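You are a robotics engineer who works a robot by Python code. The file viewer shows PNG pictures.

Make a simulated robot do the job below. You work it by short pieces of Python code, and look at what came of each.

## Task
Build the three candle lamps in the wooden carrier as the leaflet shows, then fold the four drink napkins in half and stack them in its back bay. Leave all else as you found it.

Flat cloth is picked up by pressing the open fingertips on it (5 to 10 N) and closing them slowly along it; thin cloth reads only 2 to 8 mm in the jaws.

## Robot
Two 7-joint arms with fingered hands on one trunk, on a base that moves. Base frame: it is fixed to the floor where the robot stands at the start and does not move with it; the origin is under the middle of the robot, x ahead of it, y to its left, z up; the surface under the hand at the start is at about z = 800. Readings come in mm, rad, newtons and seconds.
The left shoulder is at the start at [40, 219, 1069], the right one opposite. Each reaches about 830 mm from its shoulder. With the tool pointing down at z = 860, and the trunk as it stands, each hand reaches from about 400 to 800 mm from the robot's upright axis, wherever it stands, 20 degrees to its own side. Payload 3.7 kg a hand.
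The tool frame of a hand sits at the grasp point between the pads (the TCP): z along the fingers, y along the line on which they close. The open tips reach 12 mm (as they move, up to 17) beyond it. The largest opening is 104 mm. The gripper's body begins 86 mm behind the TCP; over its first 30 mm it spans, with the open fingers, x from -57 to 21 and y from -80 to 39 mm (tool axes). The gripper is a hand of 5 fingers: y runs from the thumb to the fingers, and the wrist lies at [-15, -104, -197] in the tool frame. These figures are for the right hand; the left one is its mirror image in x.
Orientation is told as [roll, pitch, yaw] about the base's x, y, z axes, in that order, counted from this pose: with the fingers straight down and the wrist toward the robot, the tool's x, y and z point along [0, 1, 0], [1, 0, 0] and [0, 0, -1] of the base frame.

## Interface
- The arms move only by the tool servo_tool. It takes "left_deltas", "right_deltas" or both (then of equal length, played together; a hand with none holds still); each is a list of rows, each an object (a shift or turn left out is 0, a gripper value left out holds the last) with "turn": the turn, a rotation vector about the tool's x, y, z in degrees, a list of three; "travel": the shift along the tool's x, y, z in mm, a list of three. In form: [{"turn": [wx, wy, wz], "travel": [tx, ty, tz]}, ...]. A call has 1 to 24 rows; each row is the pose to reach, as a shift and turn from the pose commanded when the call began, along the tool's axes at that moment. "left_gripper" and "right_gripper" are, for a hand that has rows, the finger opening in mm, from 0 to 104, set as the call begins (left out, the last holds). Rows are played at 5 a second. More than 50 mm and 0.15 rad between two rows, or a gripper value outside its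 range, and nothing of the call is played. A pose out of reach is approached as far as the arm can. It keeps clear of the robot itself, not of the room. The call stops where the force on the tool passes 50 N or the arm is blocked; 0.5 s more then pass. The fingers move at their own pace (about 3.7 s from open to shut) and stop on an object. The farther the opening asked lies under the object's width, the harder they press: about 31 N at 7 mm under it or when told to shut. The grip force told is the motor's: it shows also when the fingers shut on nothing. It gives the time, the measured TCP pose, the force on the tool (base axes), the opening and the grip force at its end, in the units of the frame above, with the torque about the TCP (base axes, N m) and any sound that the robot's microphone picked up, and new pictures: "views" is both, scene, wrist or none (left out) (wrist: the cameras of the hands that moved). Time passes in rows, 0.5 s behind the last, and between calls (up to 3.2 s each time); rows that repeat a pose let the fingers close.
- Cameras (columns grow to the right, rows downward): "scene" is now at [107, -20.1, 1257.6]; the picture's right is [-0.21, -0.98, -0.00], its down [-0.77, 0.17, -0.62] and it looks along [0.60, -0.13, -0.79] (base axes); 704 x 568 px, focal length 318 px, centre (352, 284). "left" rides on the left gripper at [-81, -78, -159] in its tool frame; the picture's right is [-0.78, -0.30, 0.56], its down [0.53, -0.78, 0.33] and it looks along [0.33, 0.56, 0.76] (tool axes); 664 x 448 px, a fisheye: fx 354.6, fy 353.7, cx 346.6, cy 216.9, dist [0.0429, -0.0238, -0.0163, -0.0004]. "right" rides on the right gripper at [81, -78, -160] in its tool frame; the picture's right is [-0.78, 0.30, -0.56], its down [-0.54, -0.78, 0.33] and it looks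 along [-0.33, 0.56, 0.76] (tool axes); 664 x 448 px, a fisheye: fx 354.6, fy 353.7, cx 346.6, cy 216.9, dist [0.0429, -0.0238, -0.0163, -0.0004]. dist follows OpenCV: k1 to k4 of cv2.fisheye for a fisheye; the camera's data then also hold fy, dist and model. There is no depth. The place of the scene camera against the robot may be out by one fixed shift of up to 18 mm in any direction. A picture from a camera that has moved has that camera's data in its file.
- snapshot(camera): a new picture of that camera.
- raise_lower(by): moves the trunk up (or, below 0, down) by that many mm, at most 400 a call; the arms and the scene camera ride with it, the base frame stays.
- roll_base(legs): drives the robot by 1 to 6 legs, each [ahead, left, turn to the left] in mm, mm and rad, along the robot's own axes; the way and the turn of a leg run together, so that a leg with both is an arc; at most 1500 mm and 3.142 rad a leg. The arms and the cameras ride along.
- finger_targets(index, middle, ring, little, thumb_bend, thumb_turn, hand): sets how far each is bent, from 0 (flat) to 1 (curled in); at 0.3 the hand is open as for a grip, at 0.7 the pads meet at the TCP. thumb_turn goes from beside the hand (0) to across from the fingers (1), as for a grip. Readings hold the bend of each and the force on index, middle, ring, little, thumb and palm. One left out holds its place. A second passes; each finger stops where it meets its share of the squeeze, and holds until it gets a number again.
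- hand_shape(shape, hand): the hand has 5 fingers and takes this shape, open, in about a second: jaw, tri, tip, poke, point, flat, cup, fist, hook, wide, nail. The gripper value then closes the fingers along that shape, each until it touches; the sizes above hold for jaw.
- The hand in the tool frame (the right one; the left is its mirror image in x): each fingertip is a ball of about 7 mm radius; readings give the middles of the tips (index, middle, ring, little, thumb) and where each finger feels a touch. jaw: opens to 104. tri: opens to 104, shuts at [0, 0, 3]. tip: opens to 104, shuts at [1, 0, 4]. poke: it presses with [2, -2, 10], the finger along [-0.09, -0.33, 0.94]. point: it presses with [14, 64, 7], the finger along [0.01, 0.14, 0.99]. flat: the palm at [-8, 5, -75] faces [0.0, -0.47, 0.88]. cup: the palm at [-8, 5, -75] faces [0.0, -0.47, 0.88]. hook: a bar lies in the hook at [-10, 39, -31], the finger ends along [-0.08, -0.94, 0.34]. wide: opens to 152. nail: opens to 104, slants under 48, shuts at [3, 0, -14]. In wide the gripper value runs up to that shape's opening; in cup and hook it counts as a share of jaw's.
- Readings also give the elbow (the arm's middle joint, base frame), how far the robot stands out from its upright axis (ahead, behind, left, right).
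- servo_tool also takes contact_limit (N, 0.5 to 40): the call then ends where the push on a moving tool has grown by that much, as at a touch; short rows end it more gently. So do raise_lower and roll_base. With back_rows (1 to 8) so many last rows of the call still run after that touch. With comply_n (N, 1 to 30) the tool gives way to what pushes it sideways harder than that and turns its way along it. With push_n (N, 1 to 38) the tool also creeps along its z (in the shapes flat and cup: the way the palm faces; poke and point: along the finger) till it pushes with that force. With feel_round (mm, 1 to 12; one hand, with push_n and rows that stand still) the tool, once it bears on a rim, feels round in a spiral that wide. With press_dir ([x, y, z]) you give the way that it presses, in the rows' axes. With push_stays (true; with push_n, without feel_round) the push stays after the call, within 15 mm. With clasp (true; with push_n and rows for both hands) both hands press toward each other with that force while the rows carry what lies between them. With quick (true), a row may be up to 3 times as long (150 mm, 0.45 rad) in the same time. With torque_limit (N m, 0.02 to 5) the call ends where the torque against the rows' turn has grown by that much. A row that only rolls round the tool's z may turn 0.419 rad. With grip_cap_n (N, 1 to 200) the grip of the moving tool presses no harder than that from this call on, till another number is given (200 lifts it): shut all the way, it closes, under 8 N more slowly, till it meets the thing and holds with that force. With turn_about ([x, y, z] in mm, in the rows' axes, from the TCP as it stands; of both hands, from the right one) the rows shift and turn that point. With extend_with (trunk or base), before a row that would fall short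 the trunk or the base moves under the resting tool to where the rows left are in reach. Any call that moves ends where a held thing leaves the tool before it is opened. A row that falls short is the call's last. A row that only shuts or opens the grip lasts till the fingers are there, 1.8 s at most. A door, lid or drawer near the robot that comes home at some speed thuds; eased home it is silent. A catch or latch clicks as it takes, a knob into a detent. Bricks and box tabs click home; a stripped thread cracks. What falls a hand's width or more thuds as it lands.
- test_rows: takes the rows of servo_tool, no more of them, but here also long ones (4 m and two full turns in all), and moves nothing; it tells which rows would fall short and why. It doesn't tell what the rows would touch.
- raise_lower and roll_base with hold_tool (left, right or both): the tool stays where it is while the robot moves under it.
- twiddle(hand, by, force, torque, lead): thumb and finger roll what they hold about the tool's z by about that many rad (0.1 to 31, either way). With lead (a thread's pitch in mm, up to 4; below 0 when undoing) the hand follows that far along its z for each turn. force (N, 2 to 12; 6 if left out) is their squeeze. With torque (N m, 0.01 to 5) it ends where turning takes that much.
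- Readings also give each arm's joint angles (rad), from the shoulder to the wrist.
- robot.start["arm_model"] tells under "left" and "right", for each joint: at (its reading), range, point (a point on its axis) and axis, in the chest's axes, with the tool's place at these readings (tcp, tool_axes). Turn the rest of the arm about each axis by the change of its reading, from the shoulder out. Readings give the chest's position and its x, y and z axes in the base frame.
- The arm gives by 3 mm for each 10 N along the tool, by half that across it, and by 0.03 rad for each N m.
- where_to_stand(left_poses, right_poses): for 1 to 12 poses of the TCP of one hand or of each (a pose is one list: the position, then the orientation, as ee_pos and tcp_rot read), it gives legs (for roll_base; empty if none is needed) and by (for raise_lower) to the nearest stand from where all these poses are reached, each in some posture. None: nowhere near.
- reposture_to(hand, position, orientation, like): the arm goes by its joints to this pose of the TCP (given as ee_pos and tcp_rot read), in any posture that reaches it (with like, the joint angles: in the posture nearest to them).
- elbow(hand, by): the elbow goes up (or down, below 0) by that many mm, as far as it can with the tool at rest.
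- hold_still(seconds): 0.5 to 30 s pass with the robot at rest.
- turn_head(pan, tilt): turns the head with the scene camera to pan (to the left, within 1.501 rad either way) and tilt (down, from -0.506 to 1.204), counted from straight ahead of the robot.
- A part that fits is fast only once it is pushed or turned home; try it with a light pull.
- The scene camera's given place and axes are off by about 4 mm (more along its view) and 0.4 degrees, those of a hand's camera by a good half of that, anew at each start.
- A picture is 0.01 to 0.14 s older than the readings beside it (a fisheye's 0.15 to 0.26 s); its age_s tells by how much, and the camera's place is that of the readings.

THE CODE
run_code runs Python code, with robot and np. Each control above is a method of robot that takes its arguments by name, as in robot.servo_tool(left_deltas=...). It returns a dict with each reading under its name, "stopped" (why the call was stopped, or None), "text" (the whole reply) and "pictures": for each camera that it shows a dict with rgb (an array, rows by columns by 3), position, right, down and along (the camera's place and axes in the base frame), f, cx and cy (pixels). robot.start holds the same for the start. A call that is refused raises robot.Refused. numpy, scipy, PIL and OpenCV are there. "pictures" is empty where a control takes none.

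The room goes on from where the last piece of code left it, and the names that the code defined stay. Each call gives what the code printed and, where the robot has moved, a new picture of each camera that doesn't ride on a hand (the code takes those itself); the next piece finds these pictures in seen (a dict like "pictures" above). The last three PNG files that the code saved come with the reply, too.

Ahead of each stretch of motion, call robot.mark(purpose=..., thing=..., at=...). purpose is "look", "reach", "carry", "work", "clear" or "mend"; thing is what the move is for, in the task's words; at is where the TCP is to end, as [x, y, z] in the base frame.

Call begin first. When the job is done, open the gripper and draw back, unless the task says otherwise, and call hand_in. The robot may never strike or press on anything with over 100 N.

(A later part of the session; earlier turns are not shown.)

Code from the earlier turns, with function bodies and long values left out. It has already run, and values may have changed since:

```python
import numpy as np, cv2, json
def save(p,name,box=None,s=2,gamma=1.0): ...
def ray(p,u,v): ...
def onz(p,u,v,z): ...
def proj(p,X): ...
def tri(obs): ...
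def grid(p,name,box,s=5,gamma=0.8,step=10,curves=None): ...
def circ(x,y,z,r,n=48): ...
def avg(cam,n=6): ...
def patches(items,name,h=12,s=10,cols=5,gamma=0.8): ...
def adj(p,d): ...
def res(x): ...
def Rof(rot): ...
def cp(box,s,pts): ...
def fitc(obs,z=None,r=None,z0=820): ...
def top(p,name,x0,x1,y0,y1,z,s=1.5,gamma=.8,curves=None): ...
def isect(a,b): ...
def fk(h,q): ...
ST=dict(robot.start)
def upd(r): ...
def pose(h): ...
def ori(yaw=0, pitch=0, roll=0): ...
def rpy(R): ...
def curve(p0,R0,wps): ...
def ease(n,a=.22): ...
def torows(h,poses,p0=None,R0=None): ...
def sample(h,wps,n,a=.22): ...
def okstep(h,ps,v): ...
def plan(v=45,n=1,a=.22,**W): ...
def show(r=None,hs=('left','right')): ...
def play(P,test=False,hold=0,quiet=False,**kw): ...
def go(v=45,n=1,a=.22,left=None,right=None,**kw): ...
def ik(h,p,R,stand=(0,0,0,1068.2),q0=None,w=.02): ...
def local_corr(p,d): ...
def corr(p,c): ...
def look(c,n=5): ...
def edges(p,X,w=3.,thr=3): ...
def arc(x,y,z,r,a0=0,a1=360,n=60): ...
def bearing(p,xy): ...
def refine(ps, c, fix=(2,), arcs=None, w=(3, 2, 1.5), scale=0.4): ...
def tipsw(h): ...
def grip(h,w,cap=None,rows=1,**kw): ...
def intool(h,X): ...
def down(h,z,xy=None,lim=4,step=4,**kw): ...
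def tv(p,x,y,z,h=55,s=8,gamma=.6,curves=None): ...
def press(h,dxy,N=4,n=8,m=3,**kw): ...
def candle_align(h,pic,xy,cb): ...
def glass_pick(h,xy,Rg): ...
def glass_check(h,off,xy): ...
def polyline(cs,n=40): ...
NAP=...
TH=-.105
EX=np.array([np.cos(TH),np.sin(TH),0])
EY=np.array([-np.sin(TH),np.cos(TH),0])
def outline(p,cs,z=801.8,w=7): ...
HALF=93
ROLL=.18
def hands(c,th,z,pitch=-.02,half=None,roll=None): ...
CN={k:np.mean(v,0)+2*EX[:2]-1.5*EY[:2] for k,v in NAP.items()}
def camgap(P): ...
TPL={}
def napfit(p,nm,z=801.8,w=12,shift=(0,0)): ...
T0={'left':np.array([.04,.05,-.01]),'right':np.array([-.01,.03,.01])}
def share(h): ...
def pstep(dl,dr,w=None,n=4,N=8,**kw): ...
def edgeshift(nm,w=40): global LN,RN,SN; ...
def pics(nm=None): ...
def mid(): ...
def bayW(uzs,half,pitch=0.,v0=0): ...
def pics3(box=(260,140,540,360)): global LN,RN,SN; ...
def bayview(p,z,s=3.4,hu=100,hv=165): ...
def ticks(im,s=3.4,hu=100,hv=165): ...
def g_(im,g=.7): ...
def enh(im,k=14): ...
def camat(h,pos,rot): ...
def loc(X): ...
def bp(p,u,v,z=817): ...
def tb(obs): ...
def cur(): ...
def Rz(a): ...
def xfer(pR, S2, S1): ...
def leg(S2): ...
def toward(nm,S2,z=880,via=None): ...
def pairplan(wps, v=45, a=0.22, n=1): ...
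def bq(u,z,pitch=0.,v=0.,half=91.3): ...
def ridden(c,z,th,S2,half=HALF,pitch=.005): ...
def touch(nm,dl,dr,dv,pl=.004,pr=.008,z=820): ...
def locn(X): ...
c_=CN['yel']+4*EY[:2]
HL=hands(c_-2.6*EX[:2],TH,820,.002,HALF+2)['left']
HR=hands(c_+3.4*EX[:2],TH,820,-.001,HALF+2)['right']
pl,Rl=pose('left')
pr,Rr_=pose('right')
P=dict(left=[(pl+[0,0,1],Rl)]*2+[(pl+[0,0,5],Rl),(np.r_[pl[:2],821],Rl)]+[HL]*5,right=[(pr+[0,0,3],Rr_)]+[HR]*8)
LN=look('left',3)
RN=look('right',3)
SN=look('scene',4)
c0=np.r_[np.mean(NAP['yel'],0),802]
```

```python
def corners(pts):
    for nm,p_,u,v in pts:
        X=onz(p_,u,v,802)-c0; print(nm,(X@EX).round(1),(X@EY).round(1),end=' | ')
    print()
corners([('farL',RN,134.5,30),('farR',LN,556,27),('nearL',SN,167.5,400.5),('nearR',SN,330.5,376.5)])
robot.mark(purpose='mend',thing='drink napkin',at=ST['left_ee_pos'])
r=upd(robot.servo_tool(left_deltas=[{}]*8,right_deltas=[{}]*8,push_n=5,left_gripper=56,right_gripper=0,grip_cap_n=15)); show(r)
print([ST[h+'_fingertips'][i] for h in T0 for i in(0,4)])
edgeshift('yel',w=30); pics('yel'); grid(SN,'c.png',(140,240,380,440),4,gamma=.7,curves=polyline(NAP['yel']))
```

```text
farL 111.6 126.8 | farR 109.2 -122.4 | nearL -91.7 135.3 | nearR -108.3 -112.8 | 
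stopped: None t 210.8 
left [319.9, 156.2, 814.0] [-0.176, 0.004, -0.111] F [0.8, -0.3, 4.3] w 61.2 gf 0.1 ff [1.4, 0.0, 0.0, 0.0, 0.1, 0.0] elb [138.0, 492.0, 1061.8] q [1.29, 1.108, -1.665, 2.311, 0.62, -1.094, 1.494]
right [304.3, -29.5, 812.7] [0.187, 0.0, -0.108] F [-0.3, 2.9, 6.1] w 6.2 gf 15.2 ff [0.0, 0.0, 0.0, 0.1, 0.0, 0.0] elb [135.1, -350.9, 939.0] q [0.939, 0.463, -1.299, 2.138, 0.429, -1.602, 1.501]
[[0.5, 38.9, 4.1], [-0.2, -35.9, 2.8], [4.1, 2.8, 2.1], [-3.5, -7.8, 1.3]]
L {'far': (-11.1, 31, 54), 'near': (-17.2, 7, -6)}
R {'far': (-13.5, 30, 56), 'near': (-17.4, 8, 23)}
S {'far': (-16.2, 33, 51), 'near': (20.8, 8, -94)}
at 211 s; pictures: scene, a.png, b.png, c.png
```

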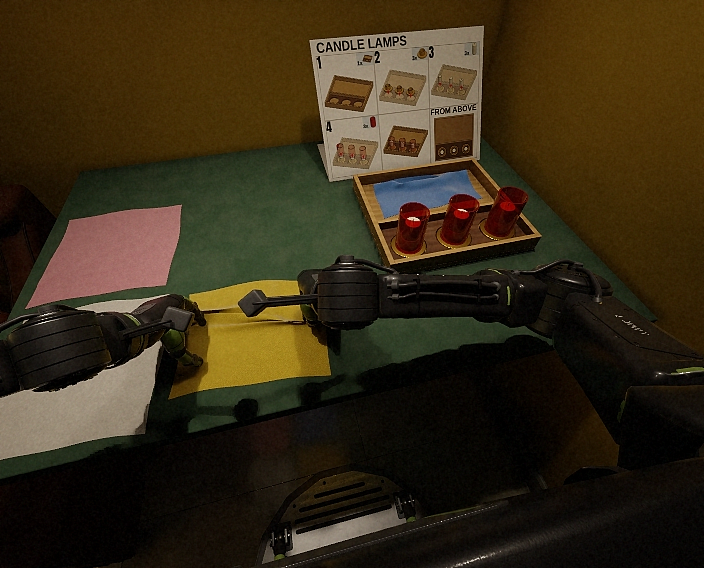

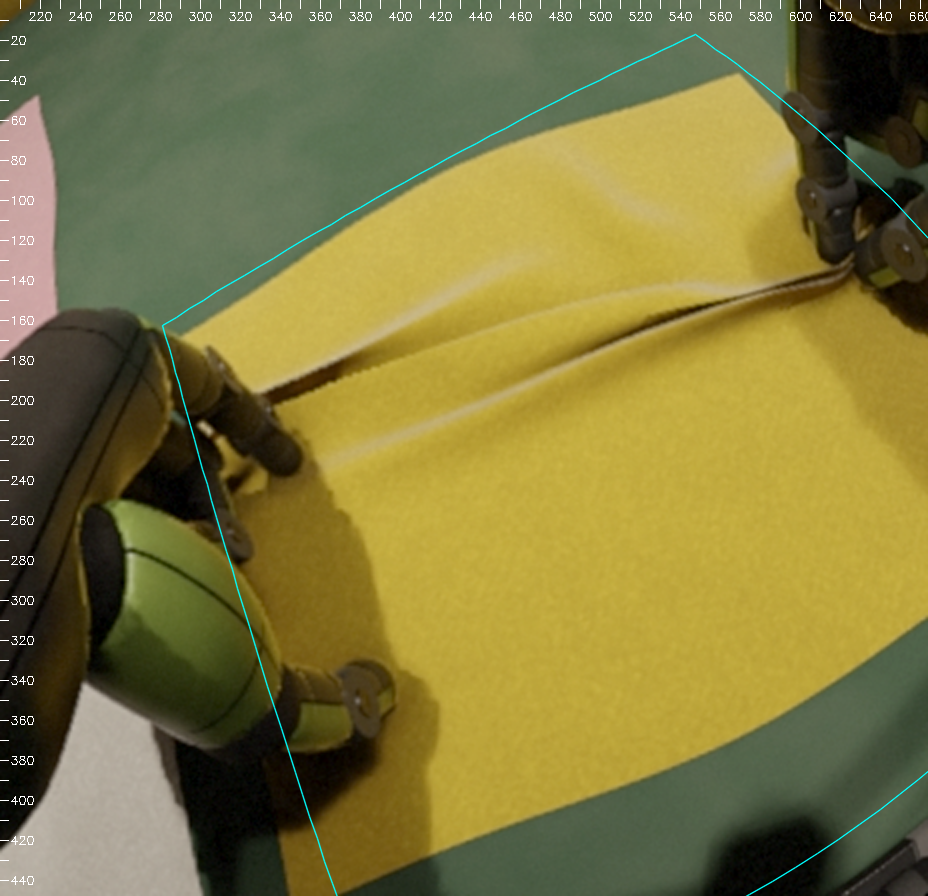

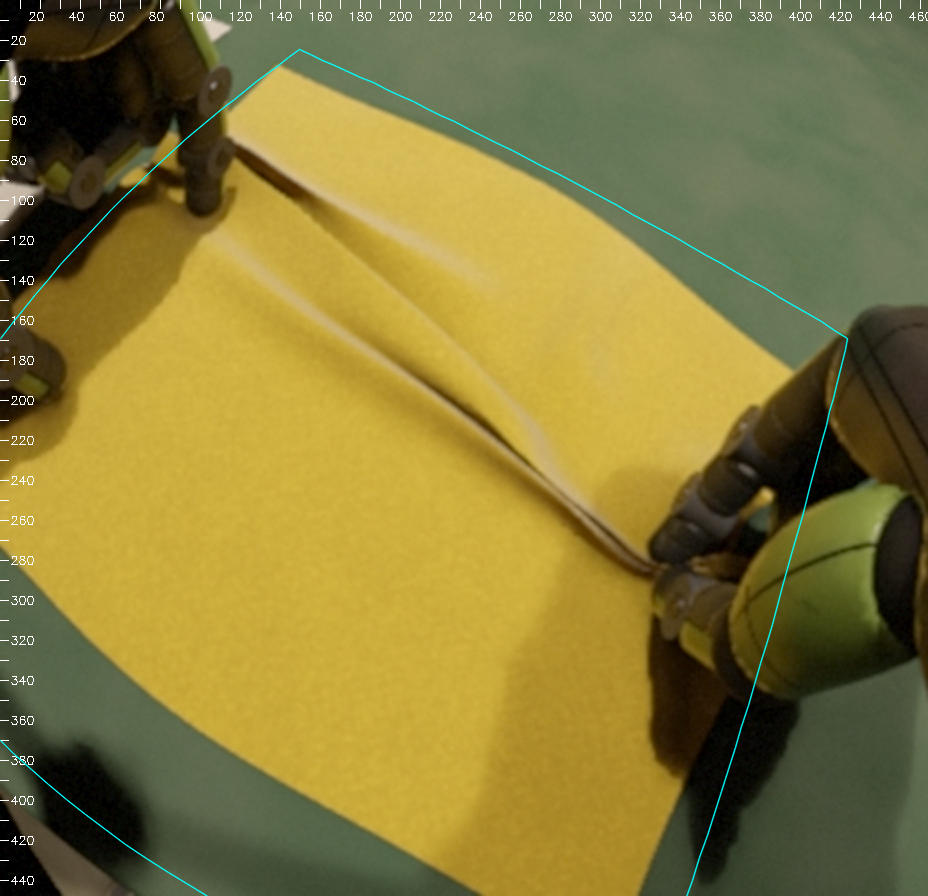

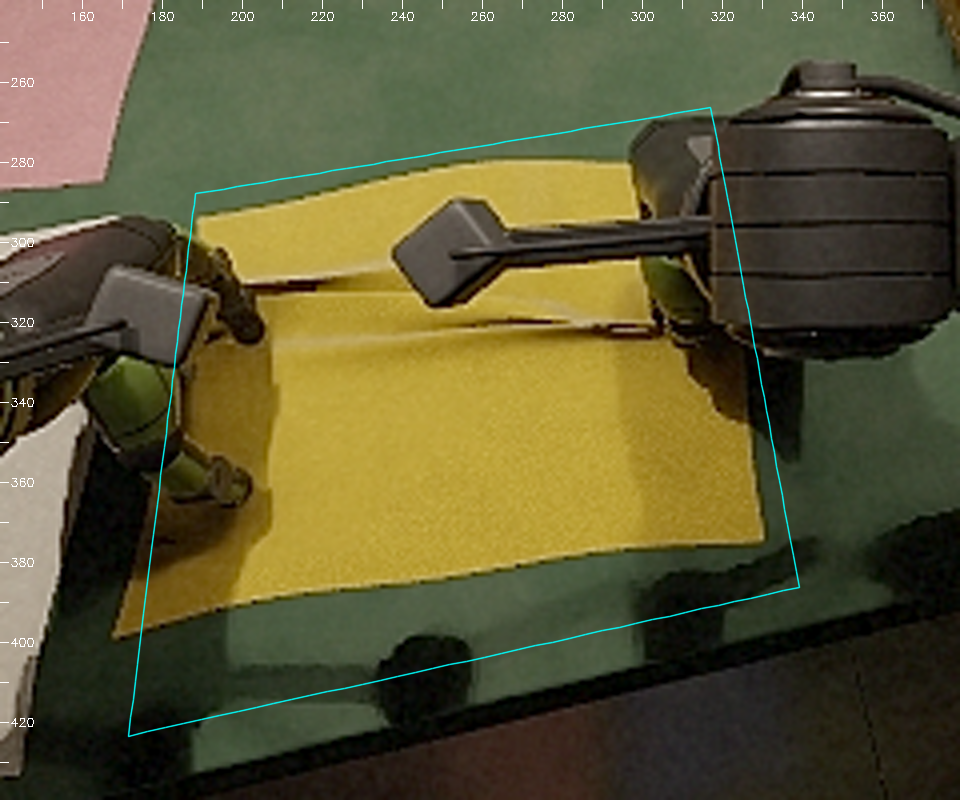

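```python
print(pose('left')[0],pose('right')[0])
pics3()
```

```text
[319.9 156.2 814. ] [304.3 -29.5 812.7]
at 211 s; pictures: a.png, b.png, c.png
```

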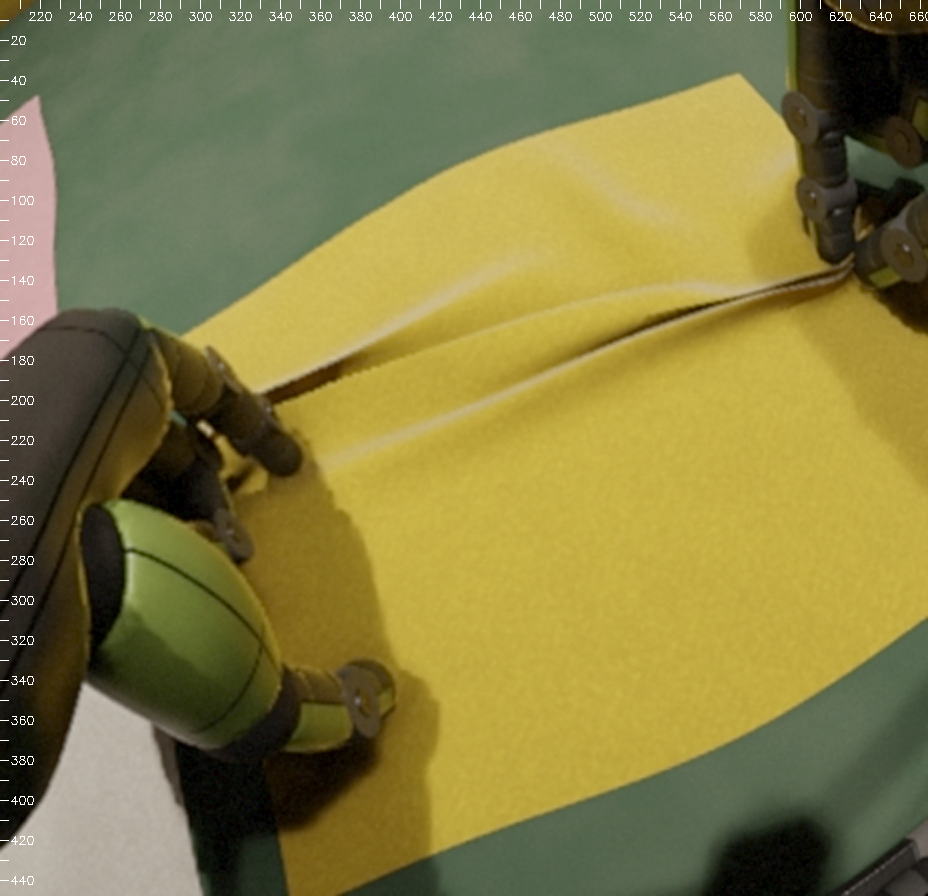

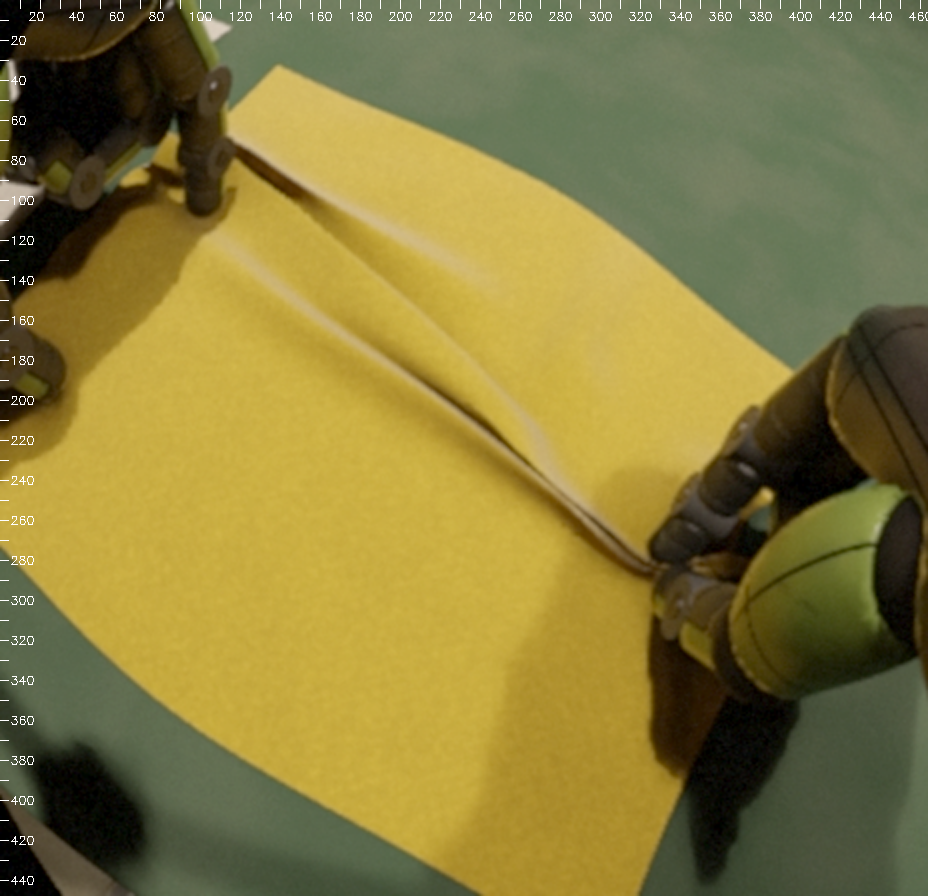

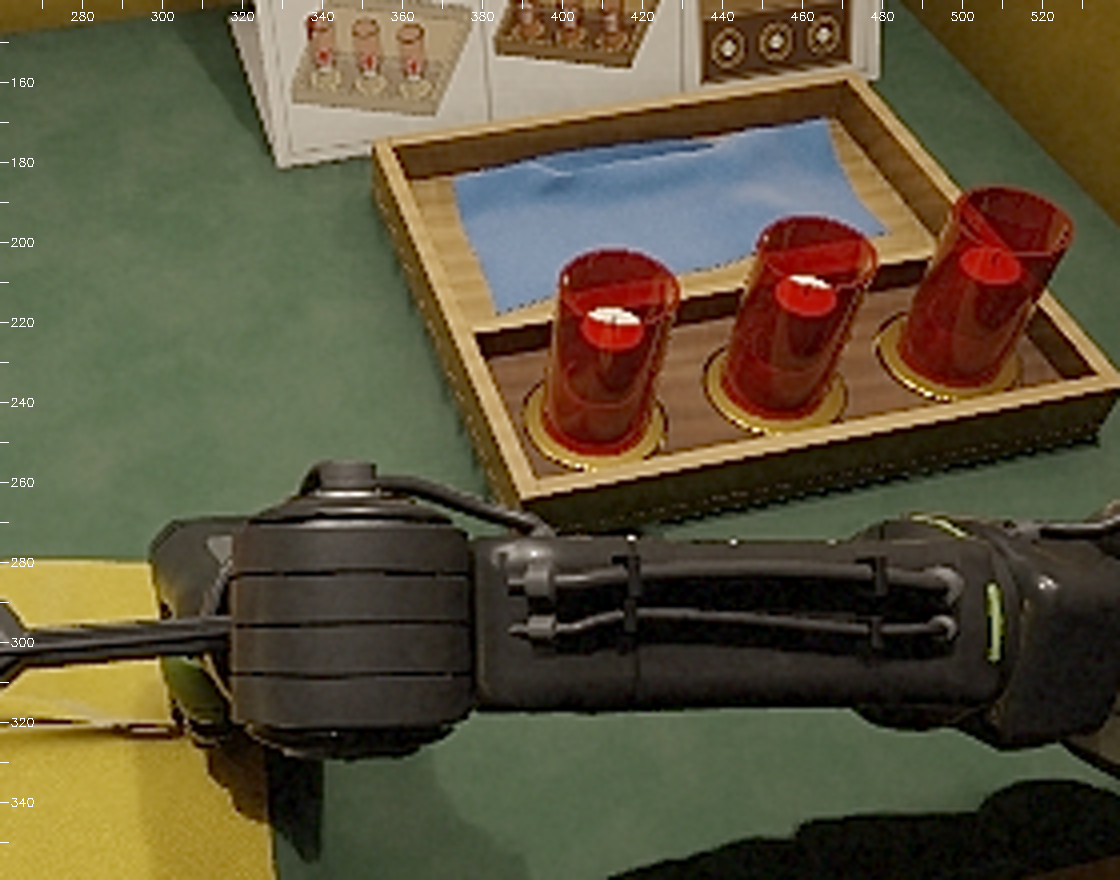

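```python
print(c0,EX,EY,HALF,ROLL)
grid(LN,'a.png',(270,150,430,290),6,gamma=.6); grid(RN,'b.png',(50,20,210,160),6,gamma=.6)
print(ST['left_fingertips'])
```

```text
[310.25  60.25 802.  ] [ 0.99 -0.1   0.  ] [0.1  0.99 0.  ] 93 0.18
[[0.5, 38.9, 4.1], [7.8, -2.9, -48.0], [25.8, -6.9, -55.0], [35.4, -7.7, -61.7], [-0.2, -35.9, 2.8]]
at 211 s; pictures: a.png, b.png
```

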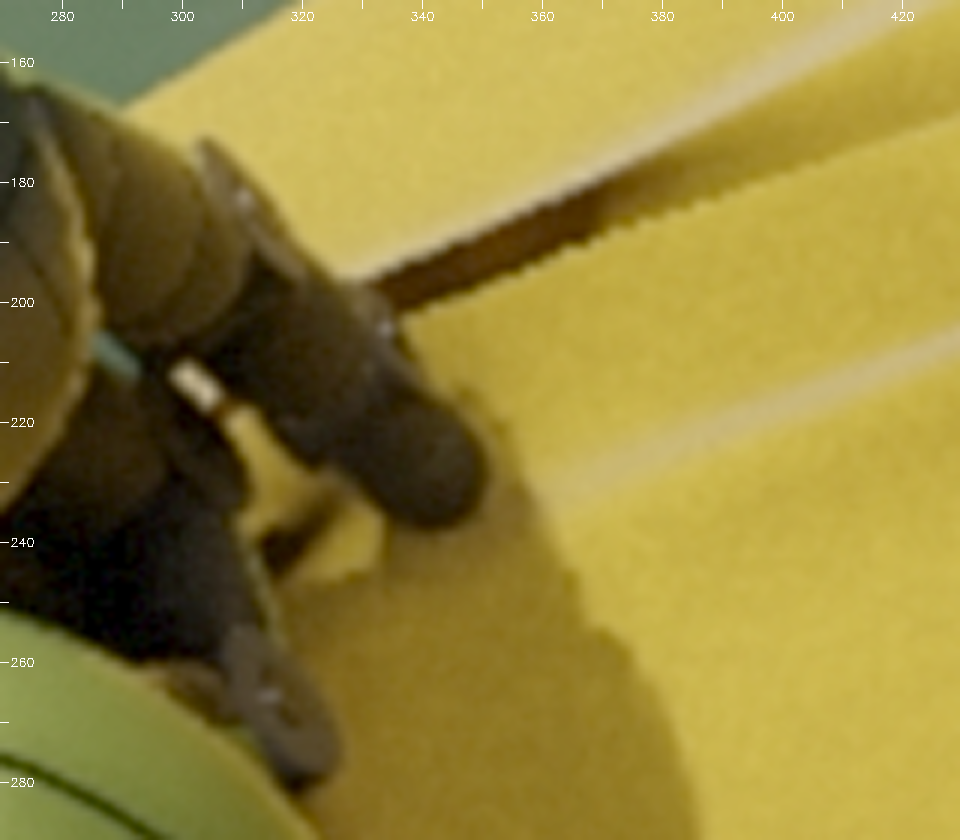

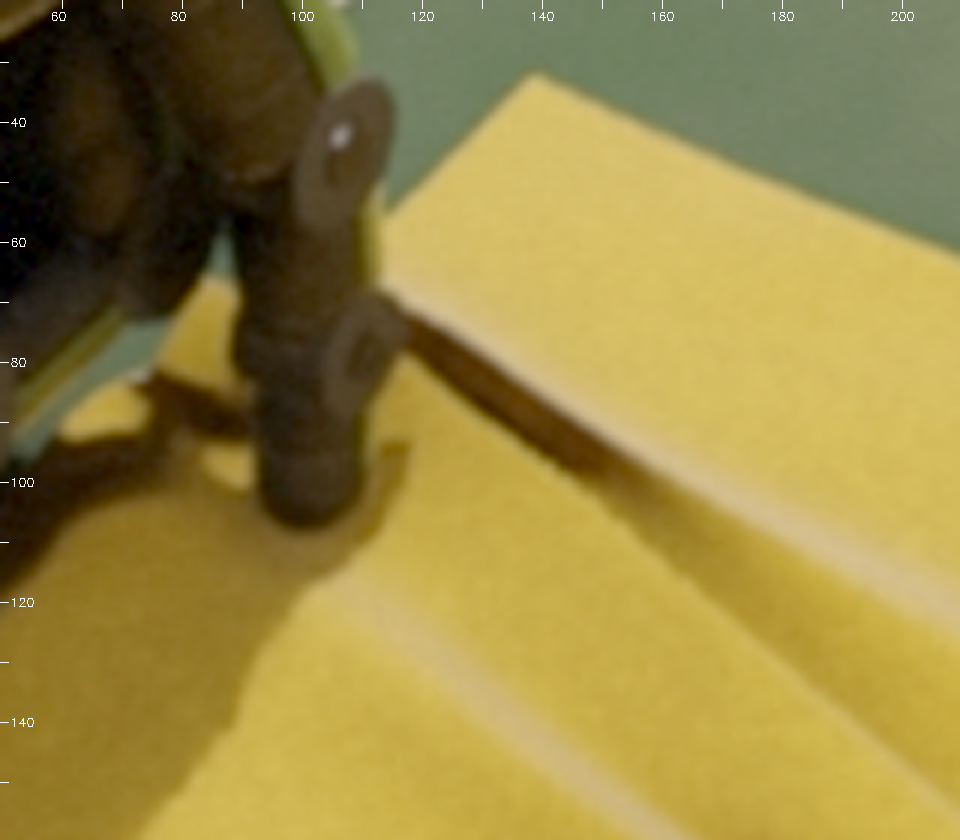

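```python
pl,Rl=pose('left'); pr,_=pose('right')
ps=[]
for u in ease(7,.25):
    Q=Rz(0.165*u); ps.append((pr+Q@(pl-pr),Q@Rl))
print(ps[-1][0])
robot.mark(purpose='mend',thing='drink napkin',at=[float(x) for x in ps[-1][0]])
r=play({'left':ps},push_n=6)
pics3((150,230,430,450))
```

```text
[289.19 156.24 814.  ]
stopped: None t 212.7 
left [291.5, 155.8, 813.6] [-0.18, -0.003, 0.052] F [3.8, -0.6, 6.1] w 57.0 gf 0.1 ff [2.0, 0.1, 0.0, 0.0, 0.0, 0.0] elb [142.1, 485.9, 1049.0] q [1.225, 1.08, -1.653, 2.431, 0.496, -1.314, 1.735]
at 213 s; pictures: scene, a.png, b.png, c.png
```

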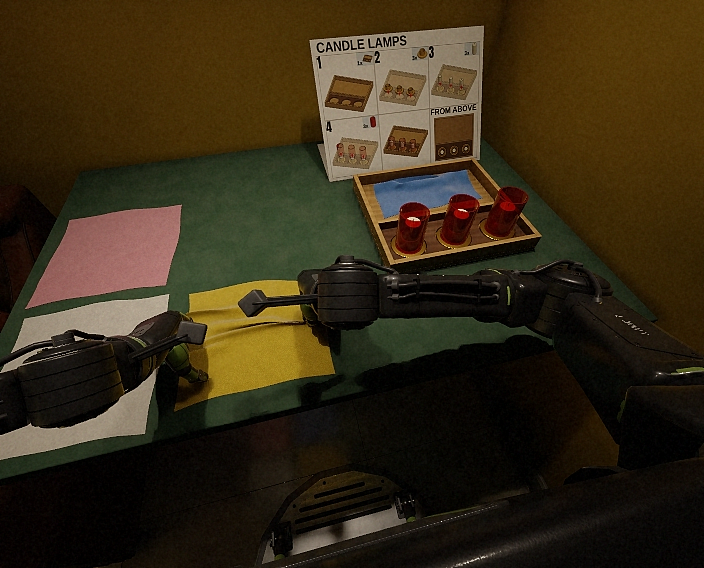

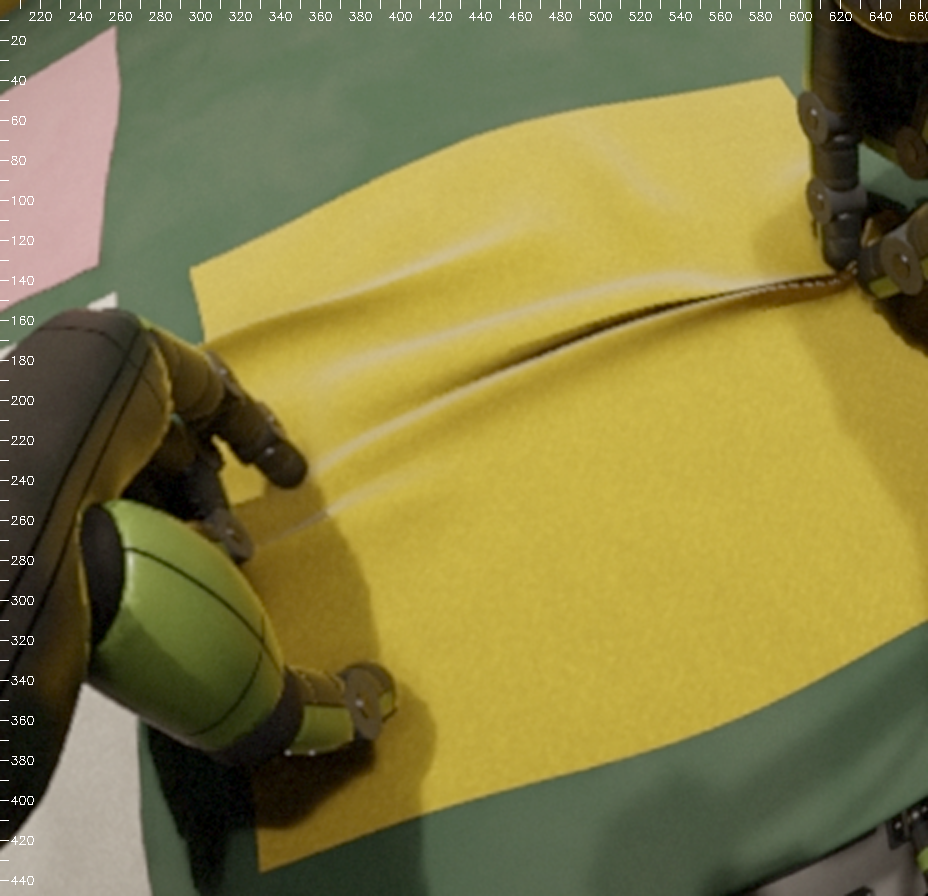

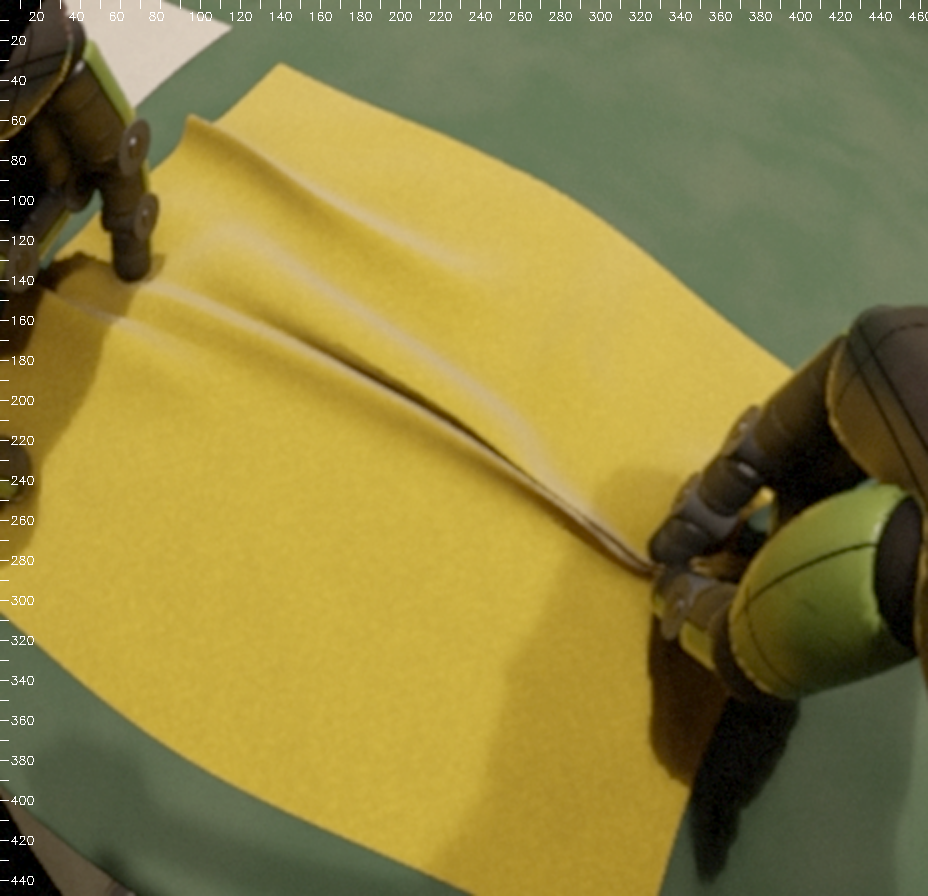

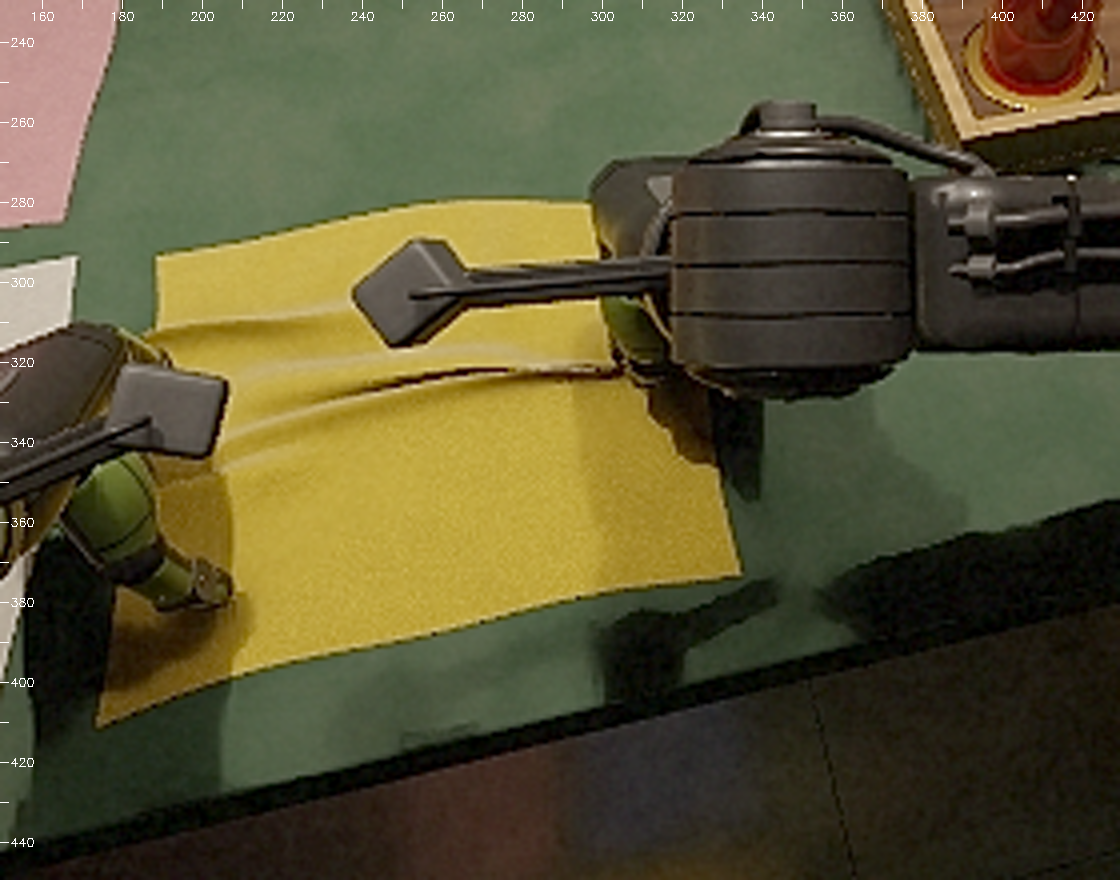

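```python
corners([('NL-L',LN,329.5,436),('FL-L',LN,295,134.5),('FR-L',LN,589,38),('FL-R',RN,139,31.5),('NL-S',SN,173,411.5),('FL-S',SN,188.5,293),('NR-S',SN,334.5,373)])
print('ripple end',tri([(LN,301.5,171),(RN,94,58)]))
X=tri([(LN,301.5,171),(RN,94,58)])[0]-c0; print(X@EX,X@EY,X[2])
for h in('left','right'):
    p,R=pose(h); tp=np.array(ST[h+'_fingertips'])
    for i in(0,4):
        X=p+R@tp[i]-c0; print(h,i,round(X@EX,1),round(X@EY,1),X[2].round(1))
print(TPL[3][:,0].round(1),TPL[3][:,1].round(0)); print(TPL[1][:,0].round(1),TPL[1][:,1].round(0))
```

```text
NL-L -107.7 127.9 | FL-L 115.5 127.1 | FR-L 95.3 -122.2 | FL-R 113.8 124.8 | NL-S -109.8 125.2 | FL-S 113.4 123.3 | NR-S -103.3 -119.8 | 
ripple end (array([376.5, 167.8, 822.3]), array([0.4, 0.4]))
54.61312127454164 113.90115005851438 20.299999999999955
left 0 5.8 98.1 7.5
left 4 -64.0 86.8 8.8
right 0 6.3 -85.5 9.4
right 4 -4.3 -93.1 8.8
[-124.9 -124.4 -122.1 -120.9 -119.7 -120.  -121.  -121.3 -121.2 -120.9 -120.4 -119.9 -119.8 -120.2 -122.1 -123.7 -125.6] [-120. -105.  -90.  -75.  -60.  -45.  -30.  -15.    0.   15.   30.   45.   60.   75.   90.  105.  120.]
[127.2 126.6 126.3 126.6 127.9 129.8 131.9 134.  134.3 133.9 132.3 130.9 129.4 127.5 126.8 126.6 126.4] [-120. -105.  -90.  -75.  -60.  -45.  -30.  -15.    0.   15.   30.   45.   60.   75.   90.  105.  120.]
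at 213 s; pictures: none, as the robot has not moved
```

```python
def p1(h,d,w=None,n=4,N=8,**kw):
    a={h+'_deltas':[{'turn':[float(np.degrees(d))*min(1,(i+1)/2),0,0]} for i in range(n)]}
    if w is not None: a[h+'_gripper']=w
    r=upd(robot.servo_tool(**a,push_n=N,**kw)); print('t',r['time'],r['stopped'])
    print(' ',h,ST[h+'_ee_pos'],ST[h+'_tcp_rot'],'F',ST[h+'_force'],'T',ST[h+'_wrist_torque'],'w',ST[h+'_gripper_width'],'share',np.round(share(h),2),'tips',ST[h+'_fingertips'][0],ST[h+'_fingertips'][4],ST[h+'_finger forces'][0],ST[h+'_finger forces'][4])
    return r
pl,Rl=pose('left')
tg=c0+14*EX+94*EY; tg[2]=821; Rt=ori(TH,0.002,-.18)
m1=pl+[3,0,13]; m2=(pl*.3+tg*.7); m2[2]=831
robot.mark(purpose='mend',thing='drink napkin',at=[float(tg[0]),float(tg[1]),815.])
r=go(v=14,left=[(m1,ori(.04,0,-.18)),(m2,ori(TH+.03,0,-.18)),(tg,Rt)],left_gripper=49)
T0['left']=np.array(ST['left_wrist_torque']); print(ST['left_fingertips'])
LN=look('left',3); RN=look('right',3); pics()
```

```text
stopped: None t 214.2 
left [330.9, 152.6, 817.5] [-0.175, 0.018, -0.103] F [0.1, 0.2, 0.4] w 49.1 gf 0.1 ff [0.0, 0.0, 0.0, 0.0, 0.0, 0.0] elb [145.1, 486.1, 1059.1] q [1.281, 1.08, -1.62, 2.271, 0.67, -1.114, 1.463]
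[[-0.6, 30.8, 4.3], [7.8, -2.9, -47.5], [25.8, -6.9, -55.0], [35.4, -7.7, -61.7], [0.4, -33.1, 3.0]]
at 214 s; pictures: scene, a.png, b.png
```

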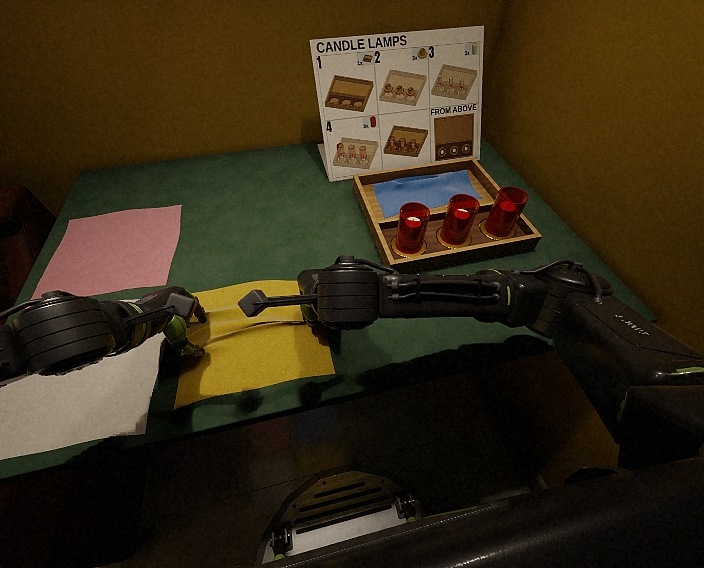

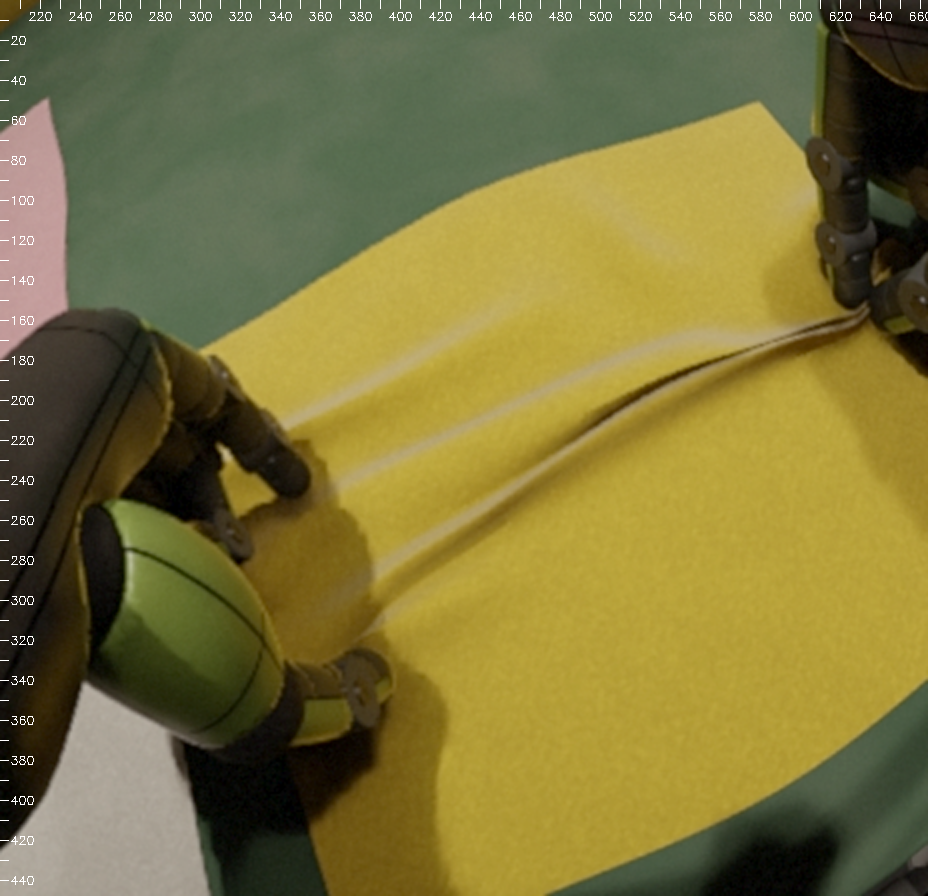

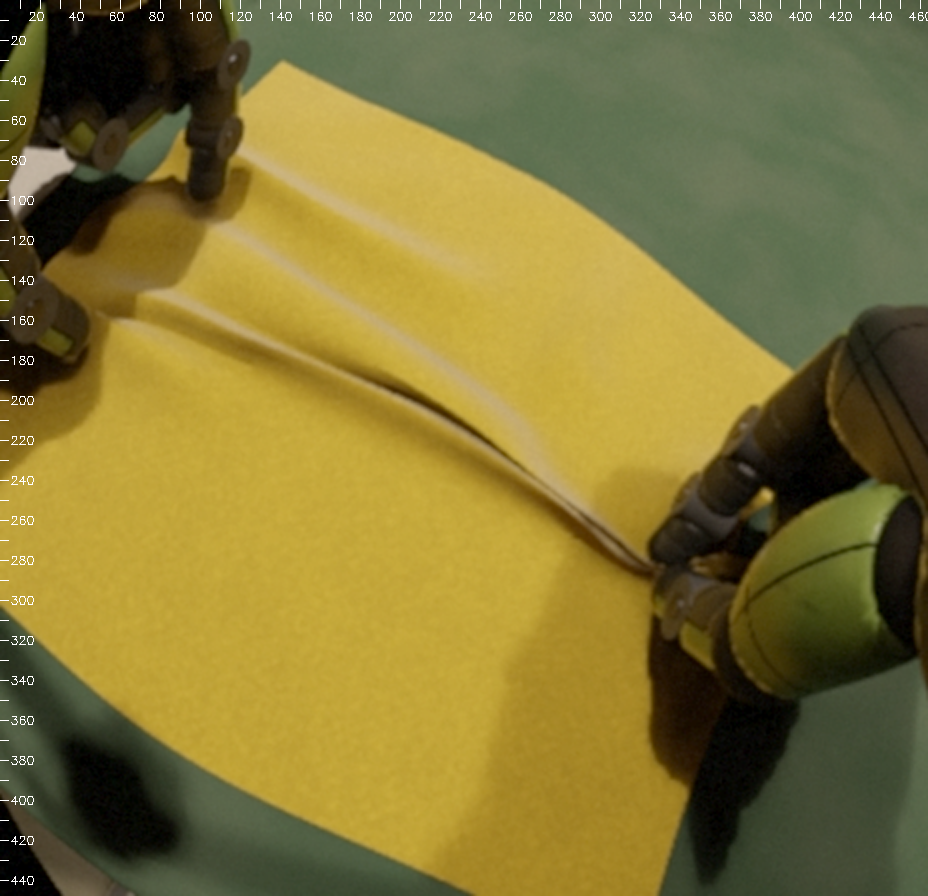

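```python
SN=look('scene',4)
for n_,p_ in(('L',LN),('R',RN),('S',SN)): print(n_,{k:v for k,v in napfit(p_,'yel',w=25 if n_!='S' else 14).items() if k in('far','near')})
grid(SN,'c.png',(150,260,350,430),5,gamma=.65)
rows=[{'travel':[0,6*min(1,(i+1)/1),0],'turn':[float(np.degrees(-.016)),0,0]} for i in range(6)]
r=upd(robot.servo_tool(left_deltas=rows,push_n=8)); h='left'
print(ST[h+'_ee_pos'],ST[h+'_tcp_rot'],'F',ST[h+'_force'],'T',ST[h+'_wrist_torque'],'w',ST[h+'_gripper_width'],'share',np.round(share(h),2),'tips',ST[h+'_fingertips'][0],ST[h+'_fingertips'][4],ST[h+'_finger forces'])
X=pose(h)[0]-c0; print(X@EX,X@EY)
```

```text
L {'far': (-10.9, 17, 69), 'near': (-13.3, 4, -12)}
R {'far': (-12.3, 19, 66), 'near': (-4.9, 4, 8)}
S {'far': (-17.2, 19, 11), 'near': (21.1, 59, 1)}
[337.5, 150.7, 814.4] [-0.18, 0.002, -0.103] F [-0.3, 1.0, 8.2] T [0.07, 0.25, -0.02] w 49.1 share [ 0.91 -0.4 ] tips [-0.6, 30.8, 4.3] [0.4, -33.1, 3.0] [0.1, 0.0, 0.1, 0.0, 2.0, 0.0]
17.620113914324136 92.80784765118862
at 216 s; pictures: scene, c.png
```

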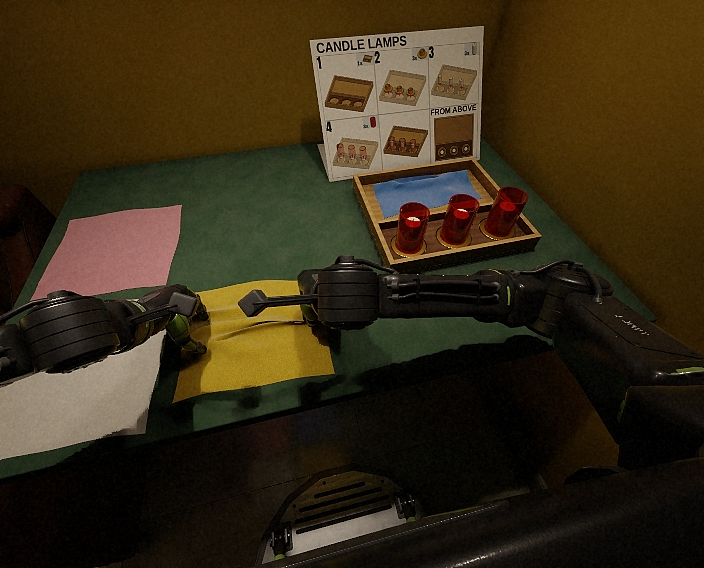

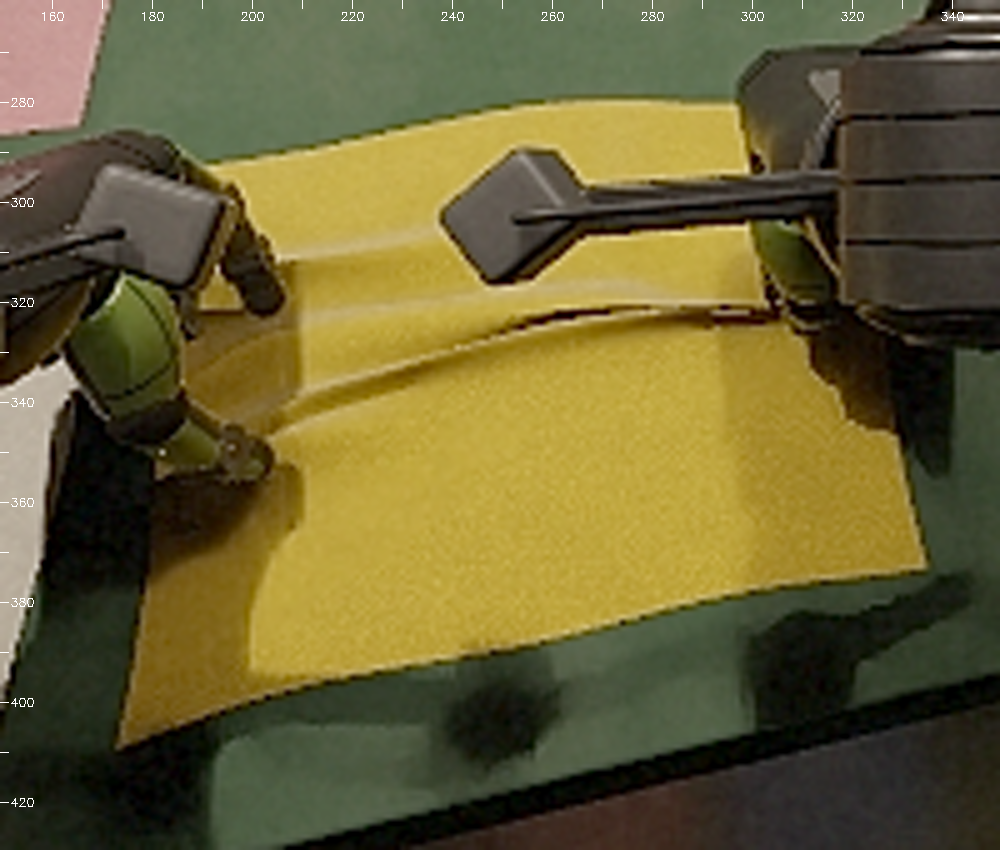

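```python
pics3((150,260,350,430))
grid(SN,'c.png',(150,260,350,430),5,gamma=.65)
def tips_():
  for h in('left','right'):
    p,R=pose(h); tp=np.array(ST[h+'_fingertips'])
    for i in(0,4):
        X=p+R@tp[i]-c0; print(h,i,round(X@EX,1),round(X@EY,1),X[2].round(1),end=' | ')
  print()
tips_()
```

```text
left 0 48.4 91.5 8.2 | left 4 -15.5 92.6 9.4 | right 0 6.2 -86.8 8.3 | right 4 -4.4 -93.1 8.8 |
at 216 s; pictures: a.png, b.png, c.png
```

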